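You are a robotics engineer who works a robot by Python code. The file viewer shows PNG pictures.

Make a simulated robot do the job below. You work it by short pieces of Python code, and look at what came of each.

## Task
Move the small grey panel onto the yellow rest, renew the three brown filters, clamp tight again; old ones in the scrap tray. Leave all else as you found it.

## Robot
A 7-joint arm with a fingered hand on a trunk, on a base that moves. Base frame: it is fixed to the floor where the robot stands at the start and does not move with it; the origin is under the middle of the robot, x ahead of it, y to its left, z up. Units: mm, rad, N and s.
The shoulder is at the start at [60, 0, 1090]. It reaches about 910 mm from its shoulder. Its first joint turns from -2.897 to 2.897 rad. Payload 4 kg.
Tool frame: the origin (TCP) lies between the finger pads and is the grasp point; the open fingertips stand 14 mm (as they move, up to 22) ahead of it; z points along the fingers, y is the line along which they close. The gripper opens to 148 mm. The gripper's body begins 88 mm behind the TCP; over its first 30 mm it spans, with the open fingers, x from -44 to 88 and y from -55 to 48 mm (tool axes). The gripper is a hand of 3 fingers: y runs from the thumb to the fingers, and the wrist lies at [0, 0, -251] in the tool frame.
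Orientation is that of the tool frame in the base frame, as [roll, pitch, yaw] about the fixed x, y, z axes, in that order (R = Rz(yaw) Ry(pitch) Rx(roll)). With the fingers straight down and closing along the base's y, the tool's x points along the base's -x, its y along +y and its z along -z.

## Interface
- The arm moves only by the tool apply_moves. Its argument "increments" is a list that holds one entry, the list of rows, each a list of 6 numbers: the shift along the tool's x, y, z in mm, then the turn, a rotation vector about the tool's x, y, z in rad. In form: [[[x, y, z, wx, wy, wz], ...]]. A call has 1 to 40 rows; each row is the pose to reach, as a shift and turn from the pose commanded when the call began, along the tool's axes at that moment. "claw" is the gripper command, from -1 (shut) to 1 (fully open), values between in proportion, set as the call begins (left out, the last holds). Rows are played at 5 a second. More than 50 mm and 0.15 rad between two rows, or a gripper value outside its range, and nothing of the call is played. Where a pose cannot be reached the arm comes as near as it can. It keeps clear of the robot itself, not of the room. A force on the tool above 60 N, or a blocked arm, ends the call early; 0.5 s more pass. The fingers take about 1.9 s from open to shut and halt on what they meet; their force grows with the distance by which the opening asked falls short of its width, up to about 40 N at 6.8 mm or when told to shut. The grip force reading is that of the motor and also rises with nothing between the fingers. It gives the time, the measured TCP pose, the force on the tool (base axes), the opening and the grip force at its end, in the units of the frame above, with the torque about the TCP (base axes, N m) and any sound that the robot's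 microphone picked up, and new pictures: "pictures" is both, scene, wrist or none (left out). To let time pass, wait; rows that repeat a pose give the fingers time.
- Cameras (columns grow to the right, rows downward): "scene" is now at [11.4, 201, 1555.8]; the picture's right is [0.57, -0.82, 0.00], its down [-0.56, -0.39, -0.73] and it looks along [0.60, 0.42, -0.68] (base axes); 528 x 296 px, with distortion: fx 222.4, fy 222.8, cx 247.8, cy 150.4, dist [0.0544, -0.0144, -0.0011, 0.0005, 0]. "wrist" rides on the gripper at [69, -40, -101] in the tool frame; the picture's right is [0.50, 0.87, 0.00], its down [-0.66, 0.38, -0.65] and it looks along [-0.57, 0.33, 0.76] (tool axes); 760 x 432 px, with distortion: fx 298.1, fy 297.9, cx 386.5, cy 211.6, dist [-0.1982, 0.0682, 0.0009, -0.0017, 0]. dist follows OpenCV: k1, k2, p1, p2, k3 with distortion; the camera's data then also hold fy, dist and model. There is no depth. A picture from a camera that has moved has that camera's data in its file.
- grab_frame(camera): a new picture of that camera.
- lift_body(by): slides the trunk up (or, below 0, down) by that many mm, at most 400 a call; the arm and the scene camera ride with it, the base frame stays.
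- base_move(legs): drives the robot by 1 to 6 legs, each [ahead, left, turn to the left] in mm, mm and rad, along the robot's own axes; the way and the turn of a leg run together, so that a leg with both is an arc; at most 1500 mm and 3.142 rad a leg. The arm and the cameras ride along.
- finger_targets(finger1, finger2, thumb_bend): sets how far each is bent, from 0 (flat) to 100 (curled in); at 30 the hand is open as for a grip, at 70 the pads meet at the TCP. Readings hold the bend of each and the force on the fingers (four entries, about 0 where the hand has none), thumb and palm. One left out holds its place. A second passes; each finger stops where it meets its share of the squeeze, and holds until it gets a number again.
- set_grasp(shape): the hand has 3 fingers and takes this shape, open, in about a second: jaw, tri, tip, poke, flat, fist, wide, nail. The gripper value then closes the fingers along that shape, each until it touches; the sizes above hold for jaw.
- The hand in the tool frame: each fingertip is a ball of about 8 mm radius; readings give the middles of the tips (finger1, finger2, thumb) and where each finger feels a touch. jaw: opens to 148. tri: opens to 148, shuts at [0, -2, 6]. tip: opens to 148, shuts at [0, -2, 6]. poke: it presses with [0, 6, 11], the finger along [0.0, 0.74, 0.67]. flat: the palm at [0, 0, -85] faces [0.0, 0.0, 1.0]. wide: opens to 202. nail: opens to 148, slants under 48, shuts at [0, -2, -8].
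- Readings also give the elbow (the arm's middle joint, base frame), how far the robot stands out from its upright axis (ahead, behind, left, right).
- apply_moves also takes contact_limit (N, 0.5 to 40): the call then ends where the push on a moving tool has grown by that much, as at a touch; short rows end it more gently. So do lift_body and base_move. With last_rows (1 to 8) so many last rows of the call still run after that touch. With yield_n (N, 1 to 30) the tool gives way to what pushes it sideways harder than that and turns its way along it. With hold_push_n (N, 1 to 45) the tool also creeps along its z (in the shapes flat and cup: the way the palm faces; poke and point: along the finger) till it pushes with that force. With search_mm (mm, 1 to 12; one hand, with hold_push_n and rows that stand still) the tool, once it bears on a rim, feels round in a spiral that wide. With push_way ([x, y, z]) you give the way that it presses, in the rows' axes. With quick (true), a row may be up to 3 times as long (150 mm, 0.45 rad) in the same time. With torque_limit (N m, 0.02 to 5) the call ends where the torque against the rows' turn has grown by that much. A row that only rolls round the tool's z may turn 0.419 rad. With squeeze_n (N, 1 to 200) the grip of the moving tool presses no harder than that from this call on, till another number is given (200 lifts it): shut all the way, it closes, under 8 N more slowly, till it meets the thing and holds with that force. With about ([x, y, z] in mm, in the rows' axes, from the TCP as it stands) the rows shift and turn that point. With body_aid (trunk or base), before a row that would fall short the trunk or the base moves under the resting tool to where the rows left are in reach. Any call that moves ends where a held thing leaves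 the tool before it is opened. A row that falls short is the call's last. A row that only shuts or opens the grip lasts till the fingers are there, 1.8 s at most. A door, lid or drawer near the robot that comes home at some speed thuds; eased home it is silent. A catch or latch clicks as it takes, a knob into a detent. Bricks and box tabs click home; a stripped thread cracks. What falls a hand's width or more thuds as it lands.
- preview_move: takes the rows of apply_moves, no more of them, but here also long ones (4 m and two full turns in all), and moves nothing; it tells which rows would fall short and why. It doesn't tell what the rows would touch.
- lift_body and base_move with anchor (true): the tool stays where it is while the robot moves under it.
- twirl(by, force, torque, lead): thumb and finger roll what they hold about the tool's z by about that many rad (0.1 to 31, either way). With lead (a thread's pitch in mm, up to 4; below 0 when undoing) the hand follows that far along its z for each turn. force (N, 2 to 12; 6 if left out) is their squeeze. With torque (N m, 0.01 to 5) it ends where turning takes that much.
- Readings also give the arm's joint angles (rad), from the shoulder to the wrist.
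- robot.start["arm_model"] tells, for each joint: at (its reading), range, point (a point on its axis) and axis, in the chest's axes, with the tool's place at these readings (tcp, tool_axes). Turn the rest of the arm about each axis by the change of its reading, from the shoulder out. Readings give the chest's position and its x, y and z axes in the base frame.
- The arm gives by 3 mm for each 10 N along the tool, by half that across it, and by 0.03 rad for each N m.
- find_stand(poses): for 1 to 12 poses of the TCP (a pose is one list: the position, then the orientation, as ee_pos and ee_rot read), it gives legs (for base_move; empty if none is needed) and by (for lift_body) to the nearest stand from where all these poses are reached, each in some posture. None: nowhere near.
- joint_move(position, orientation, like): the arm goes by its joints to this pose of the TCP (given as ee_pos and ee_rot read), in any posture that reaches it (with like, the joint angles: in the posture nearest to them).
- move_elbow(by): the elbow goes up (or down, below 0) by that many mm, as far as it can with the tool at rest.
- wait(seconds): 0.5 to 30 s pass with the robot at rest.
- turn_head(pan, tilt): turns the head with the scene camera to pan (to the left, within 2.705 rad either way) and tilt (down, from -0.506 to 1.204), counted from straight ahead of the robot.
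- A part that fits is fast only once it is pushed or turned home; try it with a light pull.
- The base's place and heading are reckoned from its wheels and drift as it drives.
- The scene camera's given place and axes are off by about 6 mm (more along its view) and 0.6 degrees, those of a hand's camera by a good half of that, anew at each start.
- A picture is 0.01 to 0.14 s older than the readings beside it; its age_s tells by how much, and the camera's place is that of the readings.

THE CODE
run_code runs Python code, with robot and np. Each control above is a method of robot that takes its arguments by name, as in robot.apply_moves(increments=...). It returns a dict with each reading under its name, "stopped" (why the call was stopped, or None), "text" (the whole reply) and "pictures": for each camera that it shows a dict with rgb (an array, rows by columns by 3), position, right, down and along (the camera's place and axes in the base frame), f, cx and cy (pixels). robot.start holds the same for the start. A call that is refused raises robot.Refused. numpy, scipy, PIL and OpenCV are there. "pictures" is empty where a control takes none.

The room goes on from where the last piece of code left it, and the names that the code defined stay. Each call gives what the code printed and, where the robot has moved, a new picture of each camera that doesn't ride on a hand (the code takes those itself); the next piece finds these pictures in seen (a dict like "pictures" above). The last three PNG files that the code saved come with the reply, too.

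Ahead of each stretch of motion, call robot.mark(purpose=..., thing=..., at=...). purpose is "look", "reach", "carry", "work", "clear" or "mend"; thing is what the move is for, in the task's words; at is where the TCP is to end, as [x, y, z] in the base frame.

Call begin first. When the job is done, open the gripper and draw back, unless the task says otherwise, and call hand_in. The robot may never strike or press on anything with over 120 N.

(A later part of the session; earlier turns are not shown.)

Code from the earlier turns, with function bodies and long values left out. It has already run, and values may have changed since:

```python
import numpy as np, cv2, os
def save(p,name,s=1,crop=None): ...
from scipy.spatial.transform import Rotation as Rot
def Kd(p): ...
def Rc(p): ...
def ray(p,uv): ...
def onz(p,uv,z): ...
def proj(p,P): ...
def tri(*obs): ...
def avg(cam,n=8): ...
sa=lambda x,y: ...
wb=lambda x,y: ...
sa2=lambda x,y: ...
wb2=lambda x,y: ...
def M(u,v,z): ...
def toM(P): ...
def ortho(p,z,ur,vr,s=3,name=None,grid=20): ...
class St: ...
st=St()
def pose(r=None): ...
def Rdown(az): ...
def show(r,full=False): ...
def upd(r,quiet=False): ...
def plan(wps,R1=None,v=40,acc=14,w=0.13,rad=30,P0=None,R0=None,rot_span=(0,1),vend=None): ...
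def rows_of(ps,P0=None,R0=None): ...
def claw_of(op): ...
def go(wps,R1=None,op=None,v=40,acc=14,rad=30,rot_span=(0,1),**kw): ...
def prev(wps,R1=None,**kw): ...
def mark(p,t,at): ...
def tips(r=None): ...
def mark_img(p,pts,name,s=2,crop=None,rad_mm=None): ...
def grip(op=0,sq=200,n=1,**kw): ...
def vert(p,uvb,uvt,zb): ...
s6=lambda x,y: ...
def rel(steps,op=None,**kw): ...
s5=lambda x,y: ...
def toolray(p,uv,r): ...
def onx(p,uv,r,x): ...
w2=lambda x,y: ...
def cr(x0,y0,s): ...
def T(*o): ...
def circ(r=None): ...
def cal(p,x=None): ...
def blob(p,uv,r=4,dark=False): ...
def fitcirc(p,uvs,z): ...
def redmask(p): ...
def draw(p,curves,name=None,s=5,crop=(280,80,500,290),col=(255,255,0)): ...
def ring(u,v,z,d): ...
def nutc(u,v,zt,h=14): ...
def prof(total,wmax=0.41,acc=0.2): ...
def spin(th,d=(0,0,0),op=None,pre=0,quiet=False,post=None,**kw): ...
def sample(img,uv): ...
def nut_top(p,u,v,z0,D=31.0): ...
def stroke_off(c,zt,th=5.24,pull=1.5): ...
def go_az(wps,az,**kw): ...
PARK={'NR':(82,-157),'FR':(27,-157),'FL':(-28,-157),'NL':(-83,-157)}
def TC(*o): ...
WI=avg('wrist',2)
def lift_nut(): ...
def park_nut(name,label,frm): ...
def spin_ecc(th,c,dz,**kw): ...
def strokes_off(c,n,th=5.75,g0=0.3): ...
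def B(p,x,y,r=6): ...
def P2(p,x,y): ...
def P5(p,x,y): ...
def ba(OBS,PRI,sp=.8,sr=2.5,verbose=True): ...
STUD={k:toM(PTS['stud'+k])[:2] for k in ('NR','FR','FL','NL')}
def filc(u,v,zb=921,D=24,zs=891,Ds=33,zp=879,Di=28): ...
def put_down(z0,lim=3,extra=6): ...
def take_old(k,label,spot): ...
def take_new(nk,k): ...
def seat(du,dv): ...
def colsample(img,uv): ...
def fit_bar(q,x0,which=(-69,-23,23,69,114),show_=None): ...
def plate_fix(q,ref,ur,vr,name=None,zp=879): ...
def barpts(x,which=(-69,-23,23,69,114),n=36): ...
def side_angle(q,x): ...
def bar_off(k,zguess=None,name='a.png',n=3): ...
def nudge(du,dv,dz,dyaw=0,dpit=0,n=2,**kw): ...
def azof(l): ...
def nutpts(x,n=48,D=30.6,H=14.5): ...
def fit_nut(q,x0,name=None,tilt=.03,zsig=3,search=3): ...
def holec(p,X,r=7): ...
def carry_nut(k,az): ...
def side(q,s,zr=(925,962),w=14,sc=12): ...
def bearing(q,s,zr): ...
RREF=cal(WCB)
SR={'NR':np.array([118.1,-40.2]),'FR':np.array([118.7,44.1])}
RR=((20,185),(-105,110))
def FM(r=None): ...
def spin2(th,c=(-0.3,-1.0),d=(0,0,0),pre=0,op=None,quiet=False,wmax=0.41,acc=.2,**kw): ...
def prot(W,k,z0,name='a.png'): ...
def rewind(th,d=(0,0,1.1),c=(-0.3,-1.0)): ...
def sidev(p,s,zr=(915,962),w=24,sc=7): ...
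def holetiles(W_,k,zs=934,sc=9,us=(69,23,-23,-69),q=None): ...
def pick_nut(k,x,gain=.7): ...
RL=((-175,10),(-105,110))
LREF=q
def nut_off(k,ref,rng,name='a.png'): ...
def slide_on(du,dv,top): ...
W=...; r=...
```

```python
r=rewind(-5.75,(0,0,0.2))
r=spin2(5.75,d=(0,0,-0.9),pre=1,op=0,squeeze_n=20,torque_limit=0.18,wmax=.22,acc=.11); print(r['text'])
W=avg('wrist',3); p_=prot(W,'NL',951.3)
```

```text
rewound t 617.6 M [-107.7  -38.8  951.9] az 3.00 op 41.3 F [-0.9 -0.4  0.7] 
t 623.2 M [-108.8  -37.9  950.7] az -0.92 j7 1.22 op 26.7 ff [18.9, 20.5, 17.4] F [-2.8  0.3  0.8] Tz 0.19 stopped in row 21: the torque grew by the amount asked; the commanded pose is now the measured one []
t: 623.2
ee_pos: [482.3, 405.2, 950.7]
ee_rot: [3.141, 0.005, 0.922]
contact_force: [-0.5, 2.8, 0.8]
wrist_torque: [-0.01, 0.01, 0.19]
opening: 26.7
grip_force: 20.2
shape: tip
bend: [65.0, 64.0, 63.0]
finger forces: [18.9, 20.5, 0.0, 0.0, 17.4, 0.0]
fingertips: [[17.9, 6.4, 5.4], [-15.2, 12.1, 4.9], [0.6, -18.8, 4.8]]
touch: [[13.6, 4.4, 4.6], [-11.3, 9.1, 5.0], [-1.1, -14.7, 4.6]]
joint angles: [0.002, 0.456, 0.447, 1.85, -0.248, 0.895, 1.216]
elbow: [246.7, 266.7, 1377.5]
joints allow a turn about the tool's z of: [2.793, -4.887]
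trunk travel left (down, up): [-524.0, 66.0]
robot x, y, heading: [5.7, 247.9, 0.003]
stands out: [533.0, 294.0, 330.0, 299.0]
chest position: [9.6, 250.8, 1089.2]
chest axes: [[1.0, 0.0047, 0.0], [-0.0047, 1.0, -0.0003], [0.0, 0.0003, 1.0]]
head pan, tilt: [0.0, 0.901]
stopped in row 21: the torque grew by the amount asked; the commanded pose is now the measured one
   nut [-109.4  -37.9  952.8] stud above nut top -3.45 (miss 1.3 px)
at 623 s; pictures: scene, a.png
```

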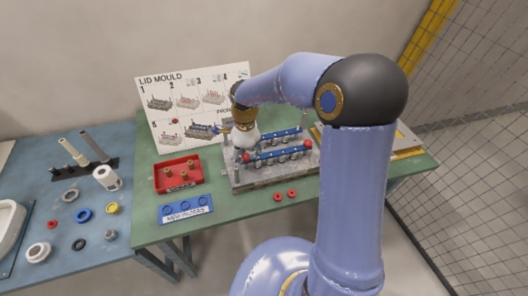

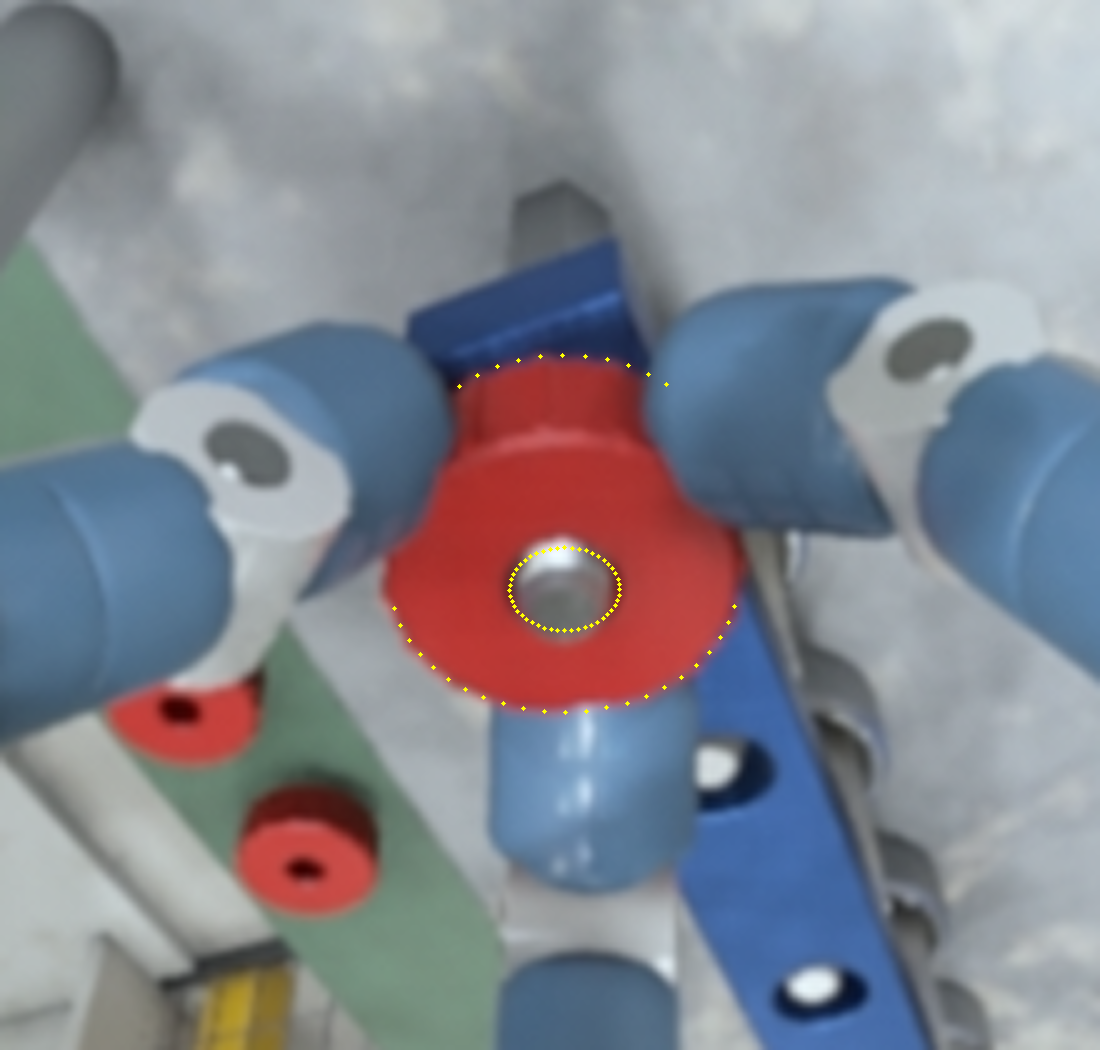

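```python
WCH=W
def tighten(th,lim,step=.07):
    n=int(np.ceil(th/step)); c=np.array([-0.3,-1.0,0]); rows=[]
    for i in range(1,n+1):
        a=th*i/n; s=c-Rot.from_rotvec([0,0,a]).apply(c); rows.append([float(s[0]),float(s[1]),float(.15*a),0,0,float(a)])
    a0=azof(st.r); r=upd(robot.apply_moves(increments=[rows],torque_limit=lim),True)
    t=np.array(r['fingertips']); c=t[:,:2].mean(0); tw=np.mean([((np.arctan2(*(t[i,:2]-c)[::-1])-b+np.pi)%(2*np.pi)-np.pi) for i,b in enumerate((np.pi/6,5*np.pi/6,-np.pi/2))])
    print('t',r['t'],'turned %.2f'%((a0-azof(r)+np.pi)%(2*np.pi)-np.pi),'az %.2f'%azof(r),'Tz',r['wrist_torque'][2],'F',FM(),'ff',[r['finger forces'][i] for i in (0,1,4)],'finger twist %.2f'%tw,r['stopped'])
    show(r); return r
r=tighten(0.9,0.14)
W=avg('wrist',3); WCI=W
save(np.hstack([draw(WCH,[],None,7,(330,130,450,250)),draw(W,[],None,7,(330,130,450,250))]),'a.png')
```

```text
t 625.2 turned 0.39 az -1.32 Tz 0.38 F [-0.3  0.8  0. ] ff [17.1, 22.9, 16.2] finger twist -0.01 stopped in row 7: the torque grew by the amount asked; the commanded pose is now the measured one
t 625.2 stopped stopped in row 7: the torque grew by the amount asked; the commanded pose is now the measured one | pos [483.8, 405.4, 950.2] M [-108.6  -36.4  950.2] az-AZ -1.318 tilt [-0.008 -0.003] | F [0.7, 0.5, 0.0] T [-0.04, 0.03, 0.38] | open 27.3 grip 20.1 ff [17.1, 22.9, 0.1, 0.1, 16.2, 0.0]
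    touch: [[10.8, 7.5, 4.3], [-13.1, 7.8, 4.4], [-1.2, -14.1, 4.5]]
    joints allow a turn about the tool's z of: [2.443, -5.236]
    stopped in row 7: the torque grew by the amount asked; the commanded pose is now the measured one
at 625 s; pictures: scene, a.png
```

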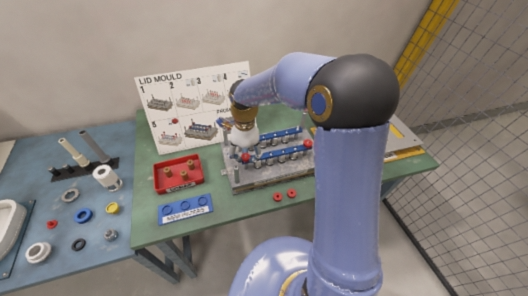

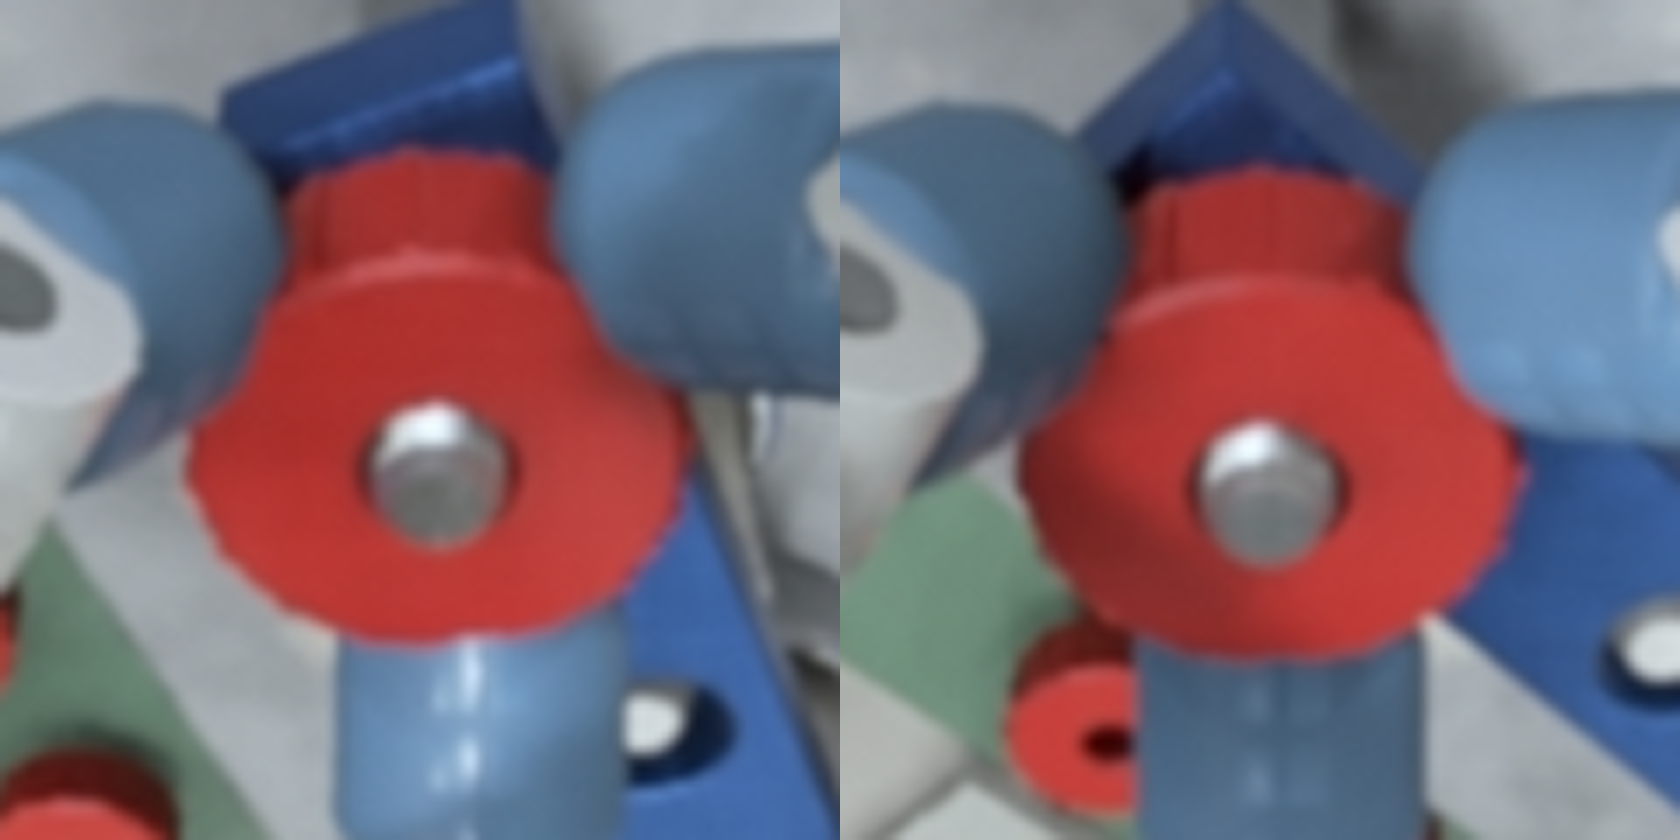

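```python
mark('reach','red nut (far right)',M(*PARK['FR'],837.5))
st.az=-1.32; P=toM(pose()[0]); pk=PARK['FR']
r=go_az([M(P[0],P[1],990),M(pk[0],pk[1],990),M(pk[0],pk[1],862)],0.0,op=44,rad=60,rot_span=(.08,.75),lead=3)
W=avg('wrist',3); P=toM(pose()[0]); x=fit_nut(cal(W),(*pk,836.4),'a.png',zsig=.7); print(x,x[:3]-P)
```

```text
t 630.2 stopped None | pos [403.1, 241.9, 859.8] M [  26.9 -158.5  859.8] az-AZ -0.010 tilt [-0.003 -0.003] | F [0.1, -0.2, -0.4] T [0.02, -0.02, 0.0] | open 45.5 grip 0.0 ff [0.0, 0.0, 0.0, 0.0, 0.0, 0.0]
    joints allow a turn about the tool's z of: [4.363, -3.84]
[  27.627 -154.176  836.31    -0.025    0.018] [  0.727   4.324 -23.49 ]
at 630 s; pictures: scene, a.png
```

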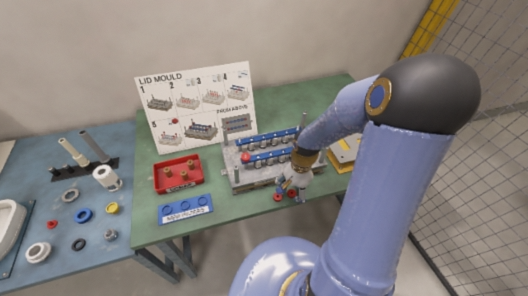

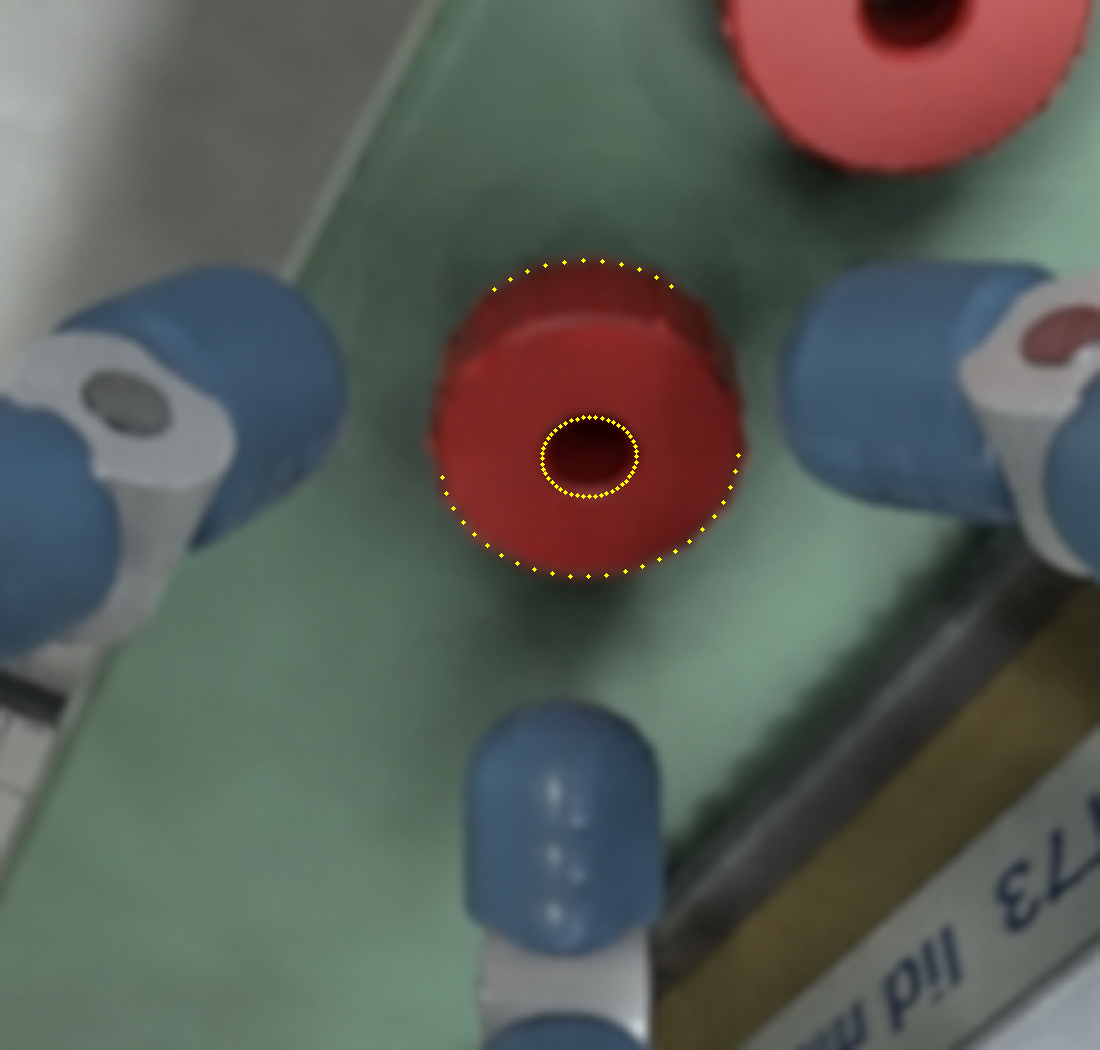

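```python
def t2m(c,az): return -c[0]*np.array([np.cos(az),np.sin(az)])+c[1]*np.array([-np.sin(az),np.cos(az)])
def carry_nut(k,az,c):
    P=toM(pose()[0]); s=STUD[k]-t2m(c,az)
    return go_az([M(P[0],P[1],1004),M(s[0],s[1],1004),M(s[0],s[1],976.5)],az,rad=60,rot_span=(.2,.96))
def first_fit(k,ref,rng):
    W=avg('wrist',4); q=plate_fix(cal(W),ref,*rng)
    Rt=Rc(W)@np.array([[.5,.866,0],[-.66,.38,-.65],[-.57,.33,.76]]); tcp=toM(np.array(W['position'])-Rt@np.array([69,-40,-101.])+np.array(q['position'])-np.array(cal(W)['position']))
    c=circ(); e=t2m(c,st.az); x=fit_nut(q,(tcp[0]+e[0],tcp[1]+e[1],tcp[2]-.5),None,zsig=1.5,search=4.5); x=fit_nut(q,(x[0],x[1],x[2]),'a.png',zsig=1)
    st.nc=Rc(q).T@(M(*x[:3])-np.array(q['position'])); st.W=W; st.q=q; S=SR[k]
    print('nut',x.round(3),'tcp',tcp,'| nut - stud: du %.2f dv %.2f top z %.1f'%(x[0]-S[0],x[1]-S[1],x[2])); return x[0]-S[0],x[1]-S[1],x[2]
if pick_nut('FR',x):
    c_=circ()
    mark('carry','red nut (far right)',M(*STUD['FR'],957))
    r=carry_nut('FR',2.7,c_)
    o=first_fit('FR',RREF,RR); draw(st.W,[],'b.png')
```

```text
t 631.5 stopped None | pos [407.2, 242.0, 839.2] M [  27.9 -154.5  839.2] az-AZ -0.008 tilt [-0.005 -0.003] | F [-1.1, -0.5, -0.2] T [-0.03, 0.04, 0.03] | open 45.5 grip 0.1 ff [0.1, 0.0, 0.0, 0.0, 0.1, 0.1]
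    joints allow a turn about the tool's z of: [4.363, -3.84]
[  27.444 -154.579  836.781   -0.022   -0.023] [-0.456 -0.079 -2.419]
t 633.2 stopped None | pos [407.2, 241.8, 839.4] M [  28.1 -154.6  839.4] az-AZ -0.008 tilt [-0.004 -0.004] | F [0.1, 0.1, 0.7] T [0.01, 0.0, -0.04] | open 29.4 grip 12.1 ff [10.0, 10.7, 0.0, 0.1, 9.5, 0.1]
    mean force: [0.05, 0.25, 0.11]
    touch: [[12.6, 7.7, 4.8], [-12.1, 7.3, 5.3], [-0.7, -16.1, 5.2]]
    joints allow a turn about the tool's z of: [4.363, -3.84]
centre of tips: tool [ 0.5 -0.5  5. ] radius 20.4 M [  27.6 -155.1  834.4]
centre of tips: tool [ 0.5 -0.5  5. ] radius 20.4 M [  27.6 -155.1  834.4]
t 639.0 stopped None | pos [623.5, 210.6, 976.5] M [116.9  45.1 976.5] az-AZ 2.703 tilt [0.    0.004] | F [0.0, 1.0, -0.9] T [-0.03, -0.02, -0.04] | open 29.4 grip 11.9 ff [8.8, 10.1, 0.2, 0.0, 8.4, 0.1]
    touch: [[12.5, 9.5, 4.4], [-12.2, 6.9, 4.8], [-1.0, -15.0, 5.3]]
    joints allow a turn about the tool's z of: [6.283, -0.349]
  plate fix [-0.617 -0.275 -0.382 -0.002] n 173 rms 0.15
centre of tips: tool [ 0.1 -0.5  5.2] radius 20.4 M [117.1  45.5 971.3]
nut [113.767  43.573 972.522   0.017  -0.032] tcp [115.7  43.8 977.3] | nut - stud: du -4.93 dv -0.53 top z 972.5
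at 639 s; pictures: scene, a.png, b.png
```

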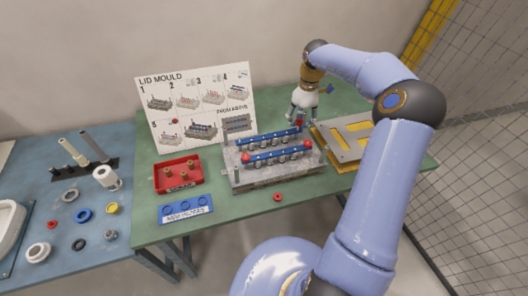

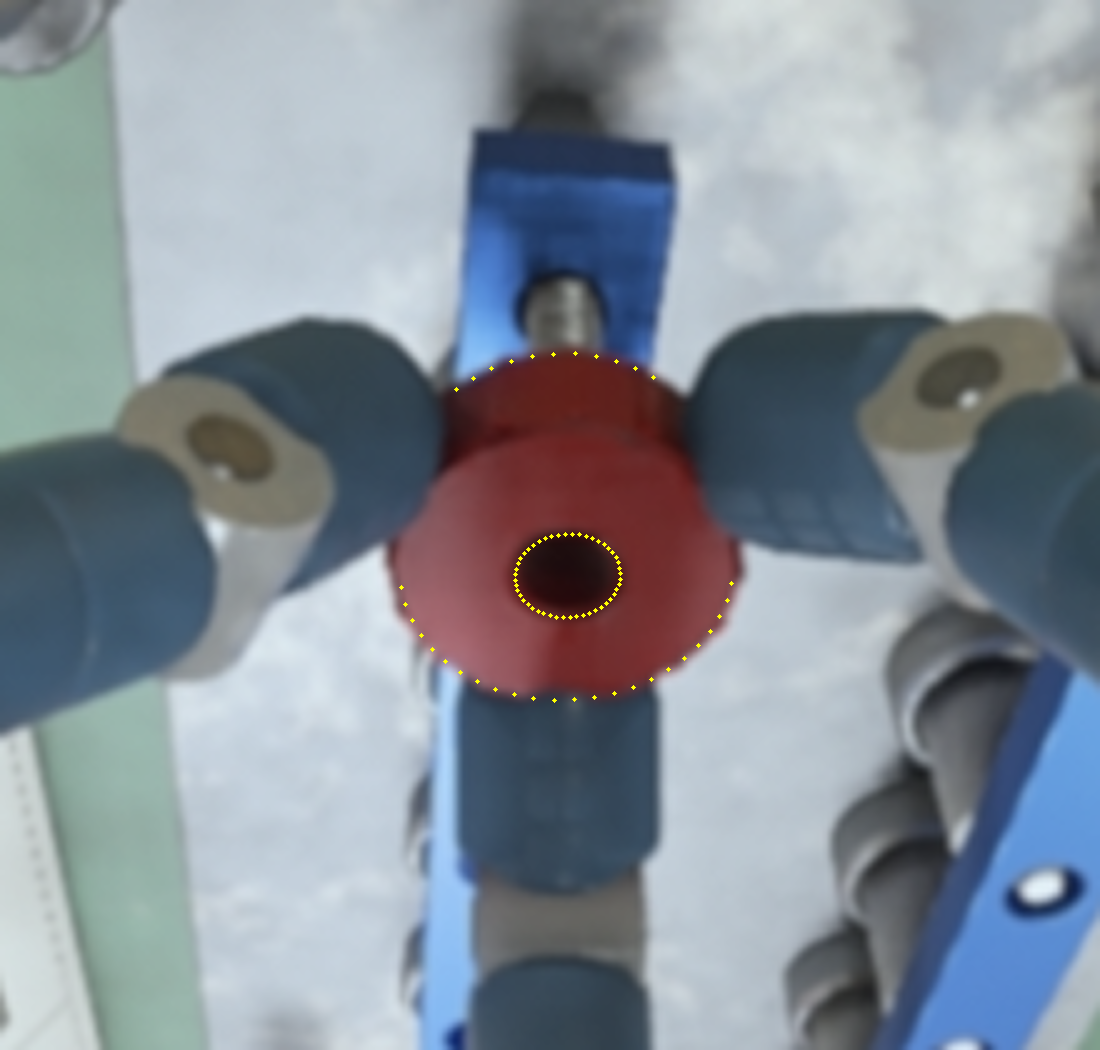

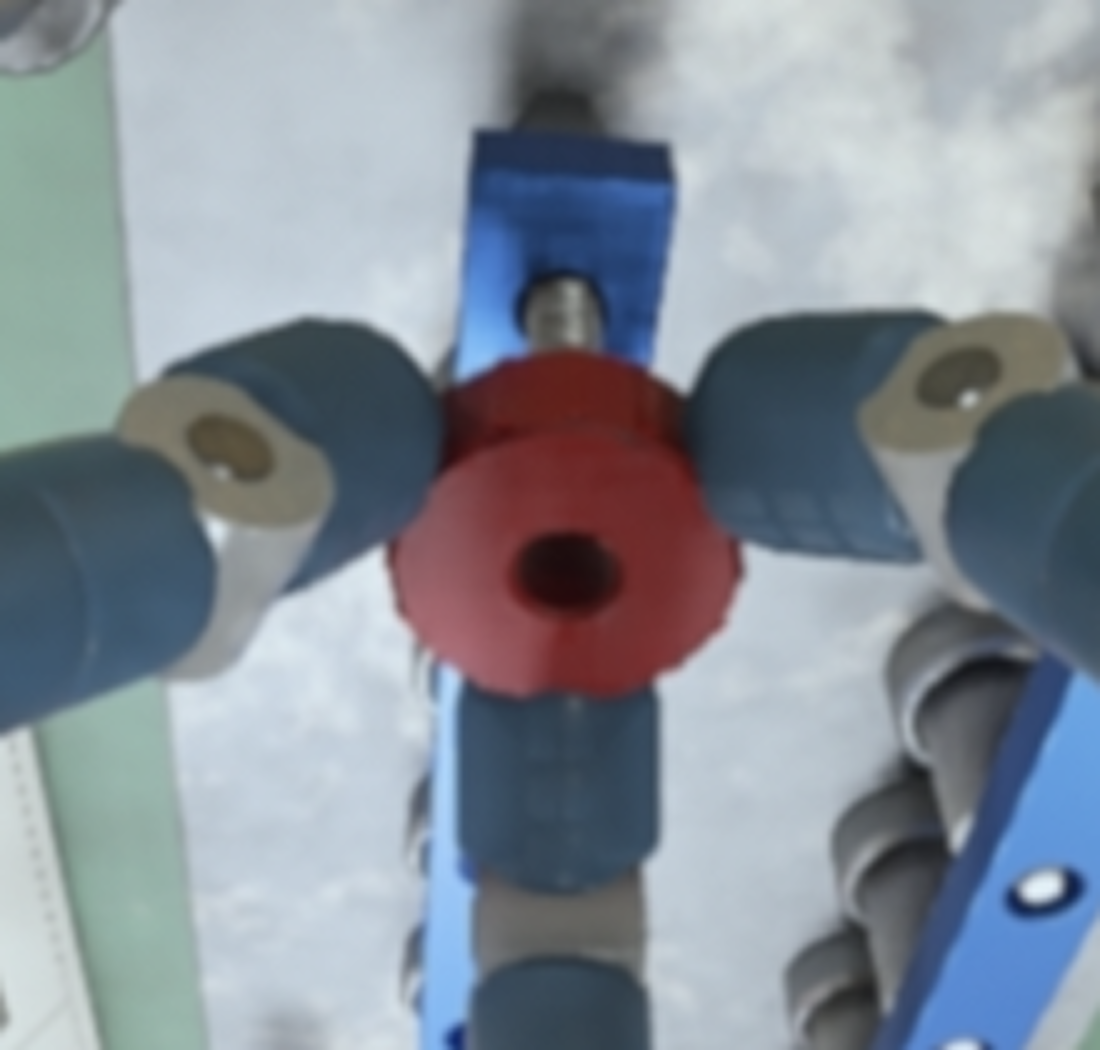

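```python
x=fit_nut(st.q,(114.3,43.6,973.3),None,zsig=.15); print(x); st.nc=Rc(st.q).T@(M(*x[:3])-np.array(st.q['position']))
r=nudge(2.7,0.5,-0.8)
o=nut_off('FR',RREF,RR)
```

```text
[114.195  43.655 973.199   0.015  -0.028]
t 639.7 stopped None | pos [623.9, 207.0, 976.7] M [120.4  44.5 976.7] az-AZ 2.703 tilt [0.    0.006] | F [-0.3, 0.6, -0.4] T [-0.02, 0.01, 0.01] | open 29.4 grip 12.3 ff [9.3, 10.2, 0.1, 0.0, 8.4, 0.0]
    touch: [[12.4, 9.4, 5.5], [-12.3, 7.2, 5.2], [-1.6, -15.1, 4.6]]
    joints allow a turn about the tool's z of: [6.283, -0.349]
  plate fix [-1.164 -0.815 -0.217 -0.002] n 177 rms 0.17
nut [116.268  44.306 971.934   0.026  -0.038] | nut - stud: du -2.43 dv 0.21 top z 971.9
at 640 s; pictures: scene, a.png
```

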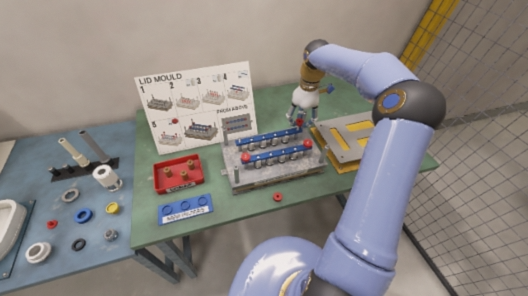

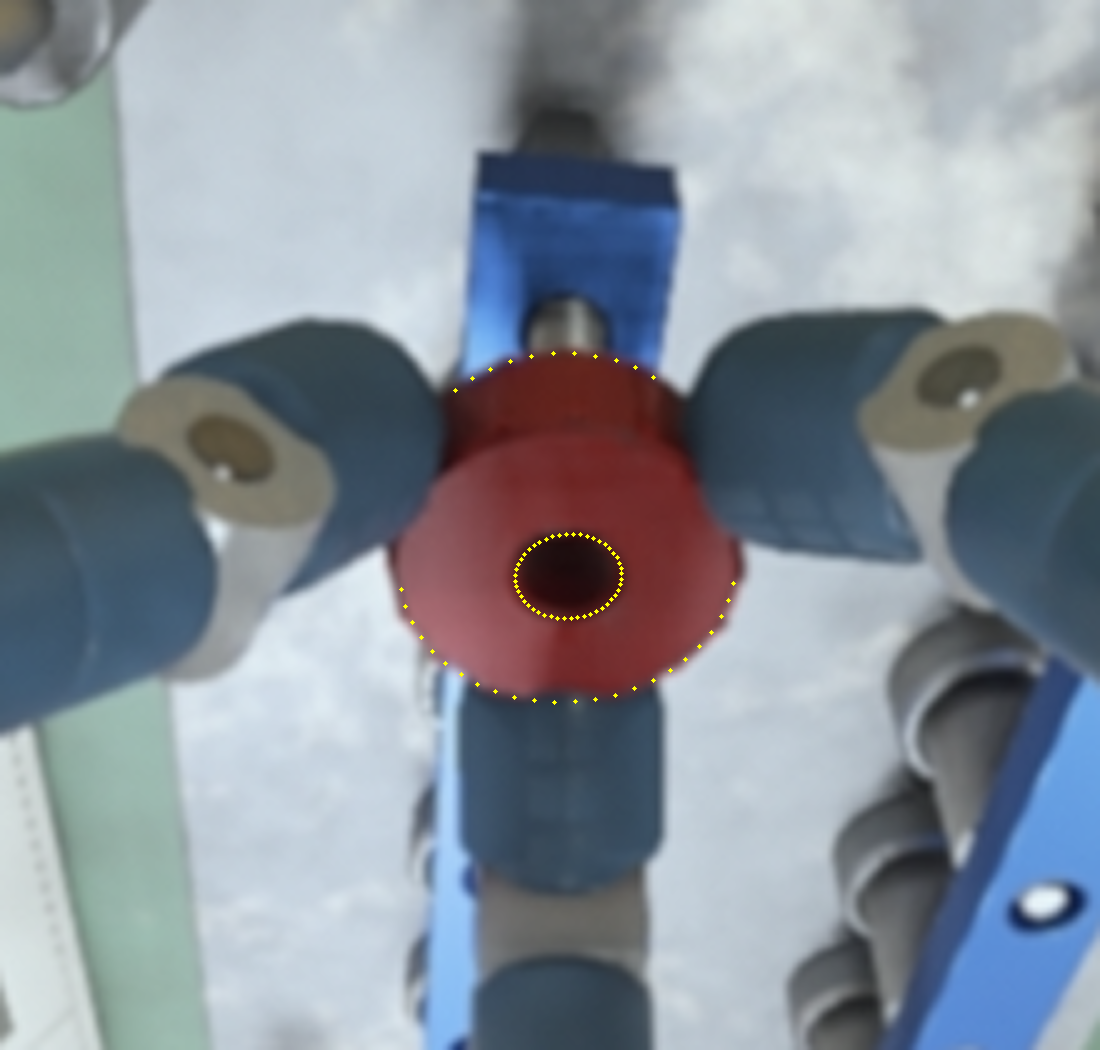

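```python
r=rel([(1.3,-0.2,-z) for z in (0.5,1.5,3,5,8,11,13.5,15.3,16.6,17.8)],contact_limit=6); print(FM())
o=nut_off('FR',RREF,RR); c_=circ()
```

```text
t 641.5 stopped stopped in row 6: the force on the tool changed by as much as was asked; the commanded pose now lies on the row's line, as far along as the tool got | pos [626.7, 205.5, 972.6] M [122.6  46.8 972.6] az-AZ 2.703 tilt [-0.002  0.006] | F [-2.6, 0.4, 2.3] T [0.01, 0.08, -0.03] | open 29.3 grip 12.5 ff [10.9, 12.2, 0.0, 0.0, 8.0, 0.0]
    touch: [[13.1, 8.9, 4.3], [-12.4, 8.1, 5.4], [-0.8, -14.3, 3.7]]
    joints allow a turn about the tool's z of: [6.283, -0.349]
    stopped in row 6: the force on the tool changed by as much as was asked; the commanded pose now lies on the row's line, as far along as the tool got
[-1.1 -2.4  2.3]
  plate fix [-0.241 -0.889 -1.269  0.001] n 174 rms 0.18
nut [117.532  45.191 968.365   0.022   0.019] | nut - stud: du -1.17 dv 1.09 top z 968.4
centre of tips: tool [0.2 0.5 4.5] radius 20.1 M [122.6  46.3 968.1]
at 642 s; pictures: scene, a.png
```

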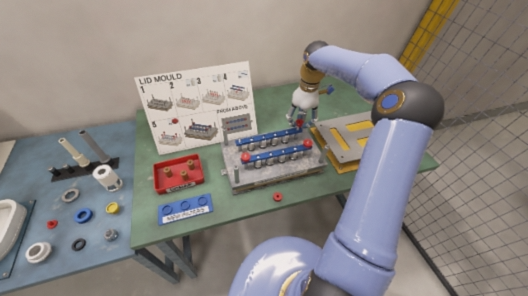

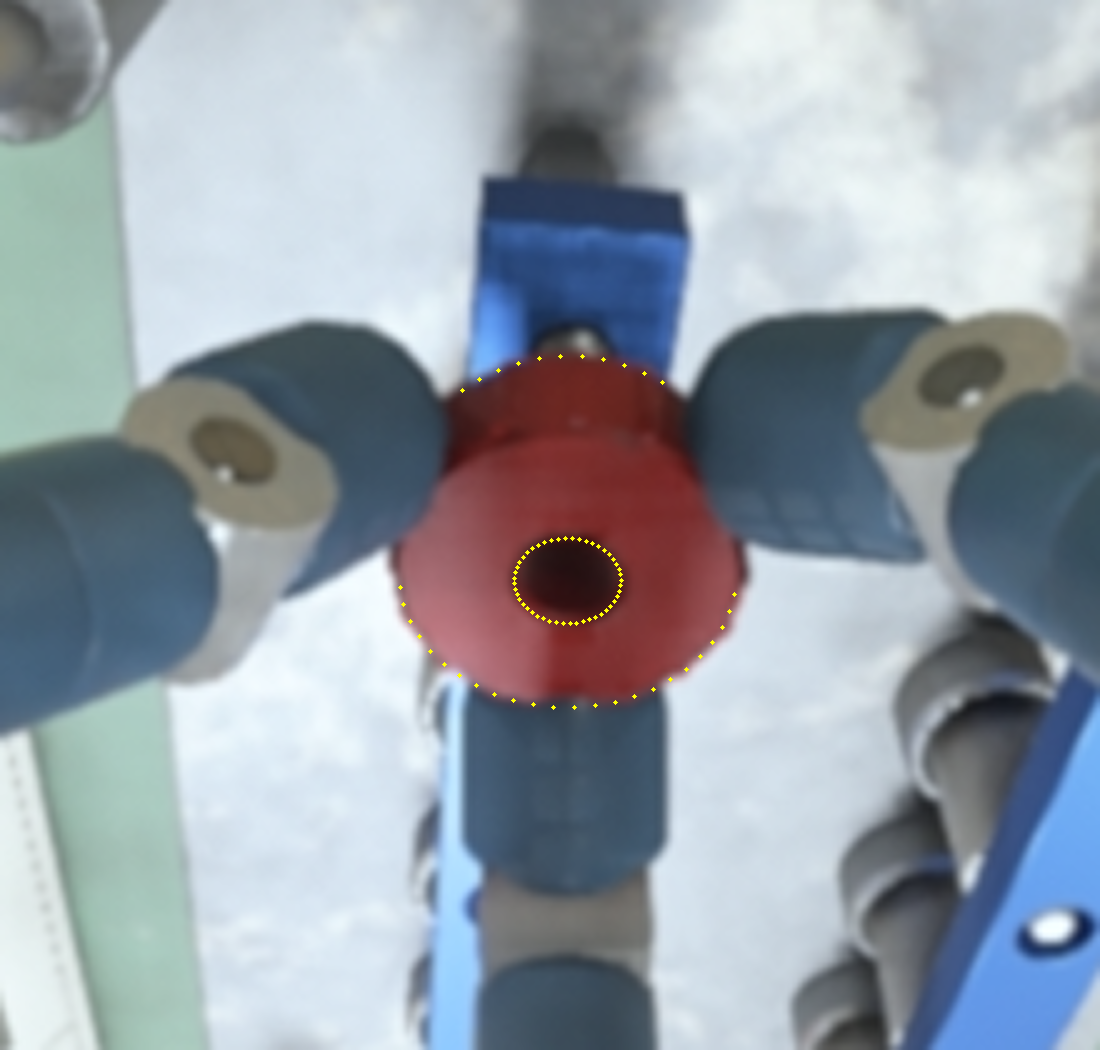

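```python
r=rel([(-0.6,-1.3,0),(-0.7,-1.5,-0.7)]+[(-0.7,-1.5,-z) for z in (2.5,5,8,10.5,12.5,14,15.3)],contact_limit=7); print(FM())
o=nut_off('FR',RREF,RR); c_=circ(); prot(st.W,'FR',956,None)
```

```text
t 643.6 stopped None | pos [624.7, 207.4, 957.1] M [120.3  45.4 957.1] az-AZ 2.703 tilt [0.    0.006] | F [0.0, 0.9, 1.5] T [0.02, 0.02, -0.02] | open 28.8 grip 12.1 ff [9.2, 11.9, 0.0, 0.1, 8.5, 0.1]
    touch: [[12.0, 8.7, 4.8], [-12.9, 7.8, 6.2], [-2.1, -14.3, 3.7]]
    joints allow a turn about the tool's z of: [6.283, -0.524]
[-0.9  0.2  1.5]
  plate fix [-0.375  0.361 -1.549 -0.003] n 159 rms 0.16
nut [118.615  44.27  954.722   0.032  -0.021] | nut - stud: du -0.08 dv 0.17 top z 954.7
centre of tips: tool [1.2 0.3 5.3] radius 20.0 M [121.2  44.6 951.8]
   nut [119.2  43.7 956.6] stud above nut top -0.60 (miss 2.6 px)
at 644 s; pictures: scene, a.png
```

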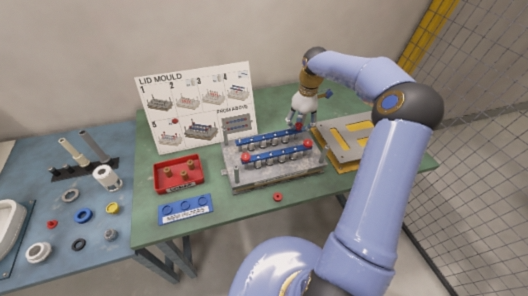

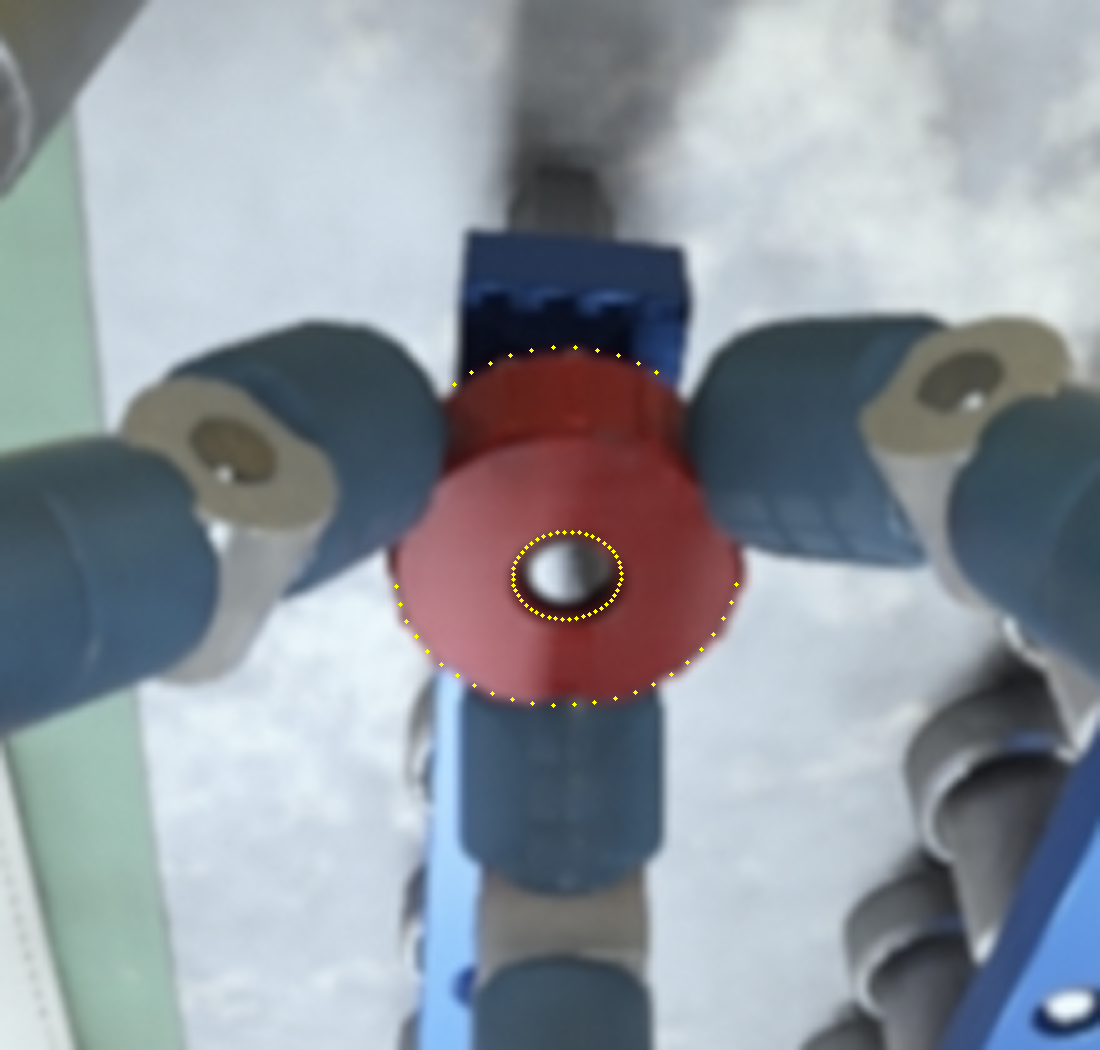

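```python
mark('work','red nut (far right)',M(*STUD['FR'],951))
r=spin2(5.75,c=(0.5,0.1),d=(-0.2,0,-1.5),torque_limit=0.15)
W=avg('wrist',3); p_=prot(W,'FR',955.5)
for i in range(3):
    if r['stopped'] or p_[0]>2.6: break
    r=rewind(-5.75,(0.2,-1.3,-1.5),c=(0.5,0.1)) if i==0 else rewind(-5.75,(0,0,0.7))
    if r['stopped']: break
    r=spin2(5.75,d=(0,0,-1.1),pre=1,op=0,squeeze_n=12,torque_limit=0.15)
    W=avg('wrist',3); p_=prot(W,'FR',954.5-i)
WCJ=W; save(np.vstack([holetiles(WI,'F'),holetiles(W,'F')]),'b.png')
```

```text
t 647.3 M [120.8  44.2 955.4] az -3.05 j7 2.48 op 29.5 ff [9.9, 13.0, 8.6] F [-1.6  0.1  2.4] Tz 0.0  []
   nut [118.7  45.2 955.4] stud above nut top -0.05 (miss 0.2 px)
  rewound t 651.5 M [121.4  44.5 953.3] az 2.70 op 40.1 F [-0.4  0.4 -0.7] 
t 656.0 M [121.9  45.9 951.3] az -3.05 j7 2.49 op 24.5 ff [10.2, 10.5, 12.6] F [-0.5  4.2  0.2] Tz 0.02  []
   nut [118.7  44.4 955.6] stud above nut top 0.80 (miss 0.2 px)
  rewound t 660.6 M [122.2  43.8 952.6] az 2.70 op 40.5 F [ 0.2  0.  -0.5] 
t 665.2 M [121.7  43.1 951.7] az -3.05 j7 2.47 op 23.9 ff [9.0, 12.5, 13.4] F [-3.3 -0.6 -0.3] Tz -0.01  []
   nut [120.4  46.1 954.2] stud above nut top 2.35 (miss 0.0 px)
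  rewound t 669.5 M [120.4  43.  951.3] az 2.71 op 40.0 F [ 0.8  0.3 -0.3] 
t 674.3 M [123.2  43.4 951.4] az -3.05 j7 2.47 op 25.5 ff [9.9, 11.9, 11.3] F [-0.6  1.7  0.5] Tz 0.02  []
   nut [120.   44.4 953.7] stud above nut top 3.35 (miss 0.1 px)
at 674 s; pictures: scene, a.png, b.png
```

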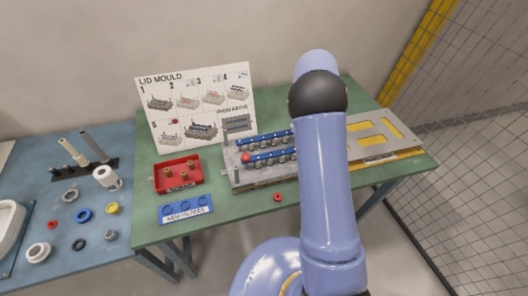

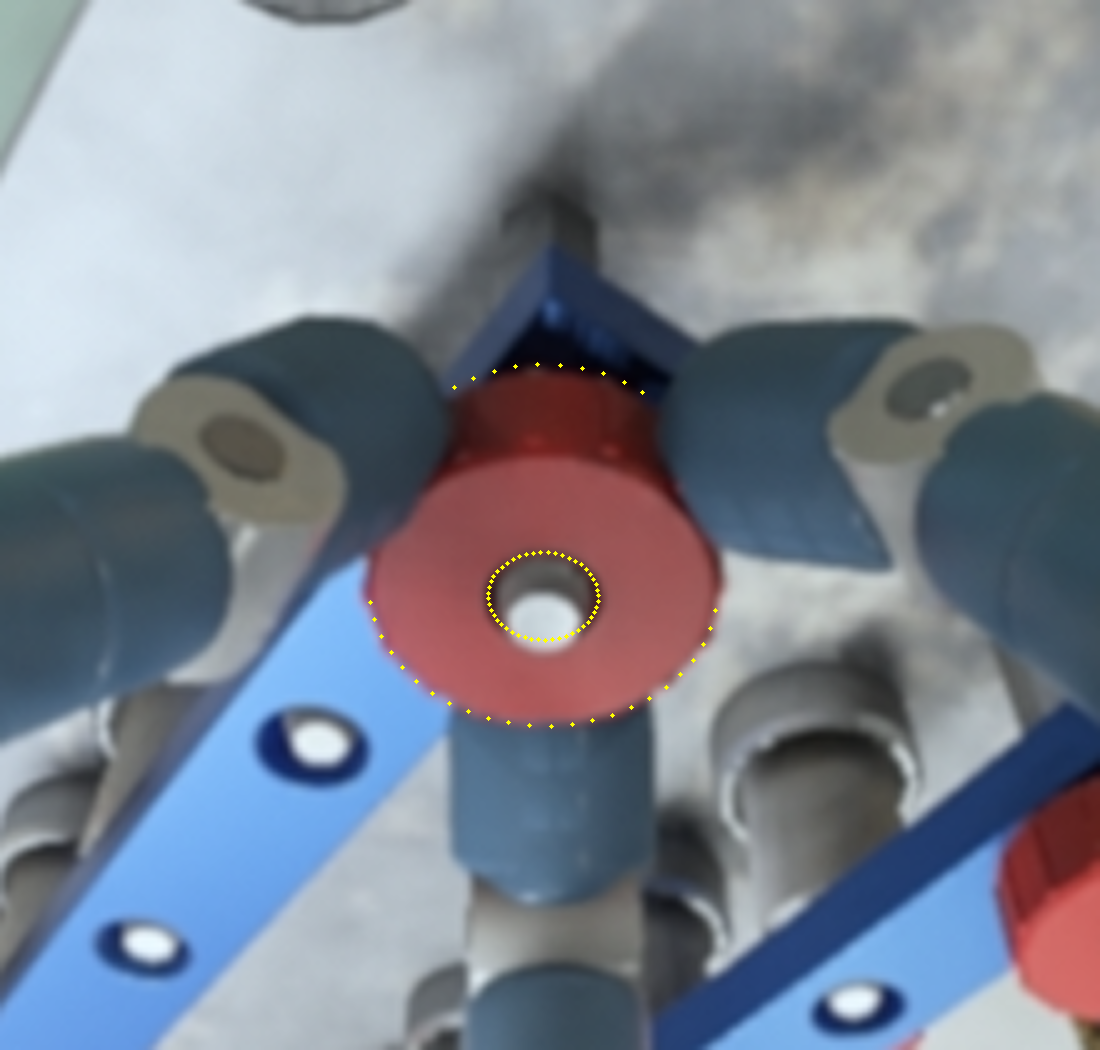

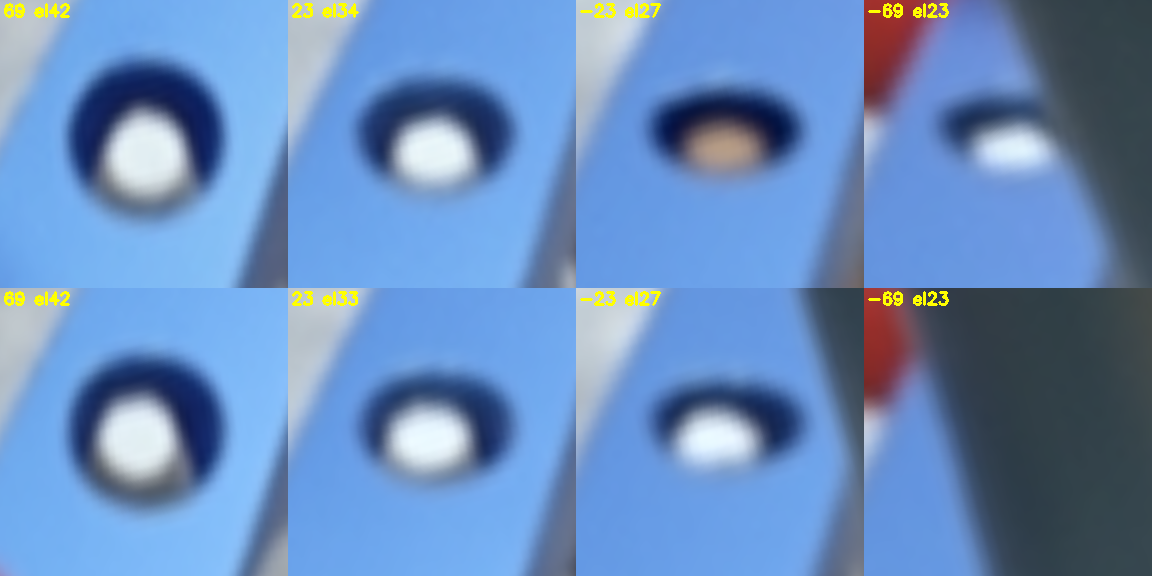

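```python
print(st.r["joints allow a turn about the tool's z of"])
r=spin2(0.75,d=(0,0,-0.15),torque_limit=0.12)
st.az=-3.8
mark('reach','red nut (near right)',M(*STUD['NR'],951.5))
P=toM(pose()[0]); azt=-1.0; s=STUD['NR']-t2m((-0.3,-1.0),azt)
r=go_az([M(P[0],P[1],985),M(s[0],s[1],985),M(s[0],s[1],972)],azt,op=46,rad=25,rot_span=(.03,.97),lead=2)
W=avg('wrist',3); x=fit_nut(cal(W),(*STUD['NR'],951.3),'a.png',zsig=.5,tilt=.005); P=toM(pose()[0]); print(x,x[:3]-P,'wanted',t2m((-0.3,-1.0),azt))
```

```text
[0.873, -6.283]
t 675.5 M [122.2  42.7 950.4] az 2.48 j7 3.01 op 25.3 ff [8.7, 10.4, 7.7] F [-0.7 -0.6  0.5] Tz 0.04  []
t 681.8 stopped None | pos [544.5, 185.7, 973.0] M [119.4 -37.7 973. ] az-AZ -0.996 tilt [ 0.001 -0.002] | F [0.3, 0.5, -1.1] T [0.03, 0.0, -0.01] | open 45.4 grip 0.0 ff [0.0, 0.0, 0.0, 0.0, 0.1, 0.0]
    joints allow a turn about the tool's z of: [3.142, -4.363]
[119.136 -40.229 950.77    0.001  -0.   ] [ -0.264  -2.529 -22.23 ] wanted [-0.679 -0.793]
at 682 s; pictures: scene, a.png
```

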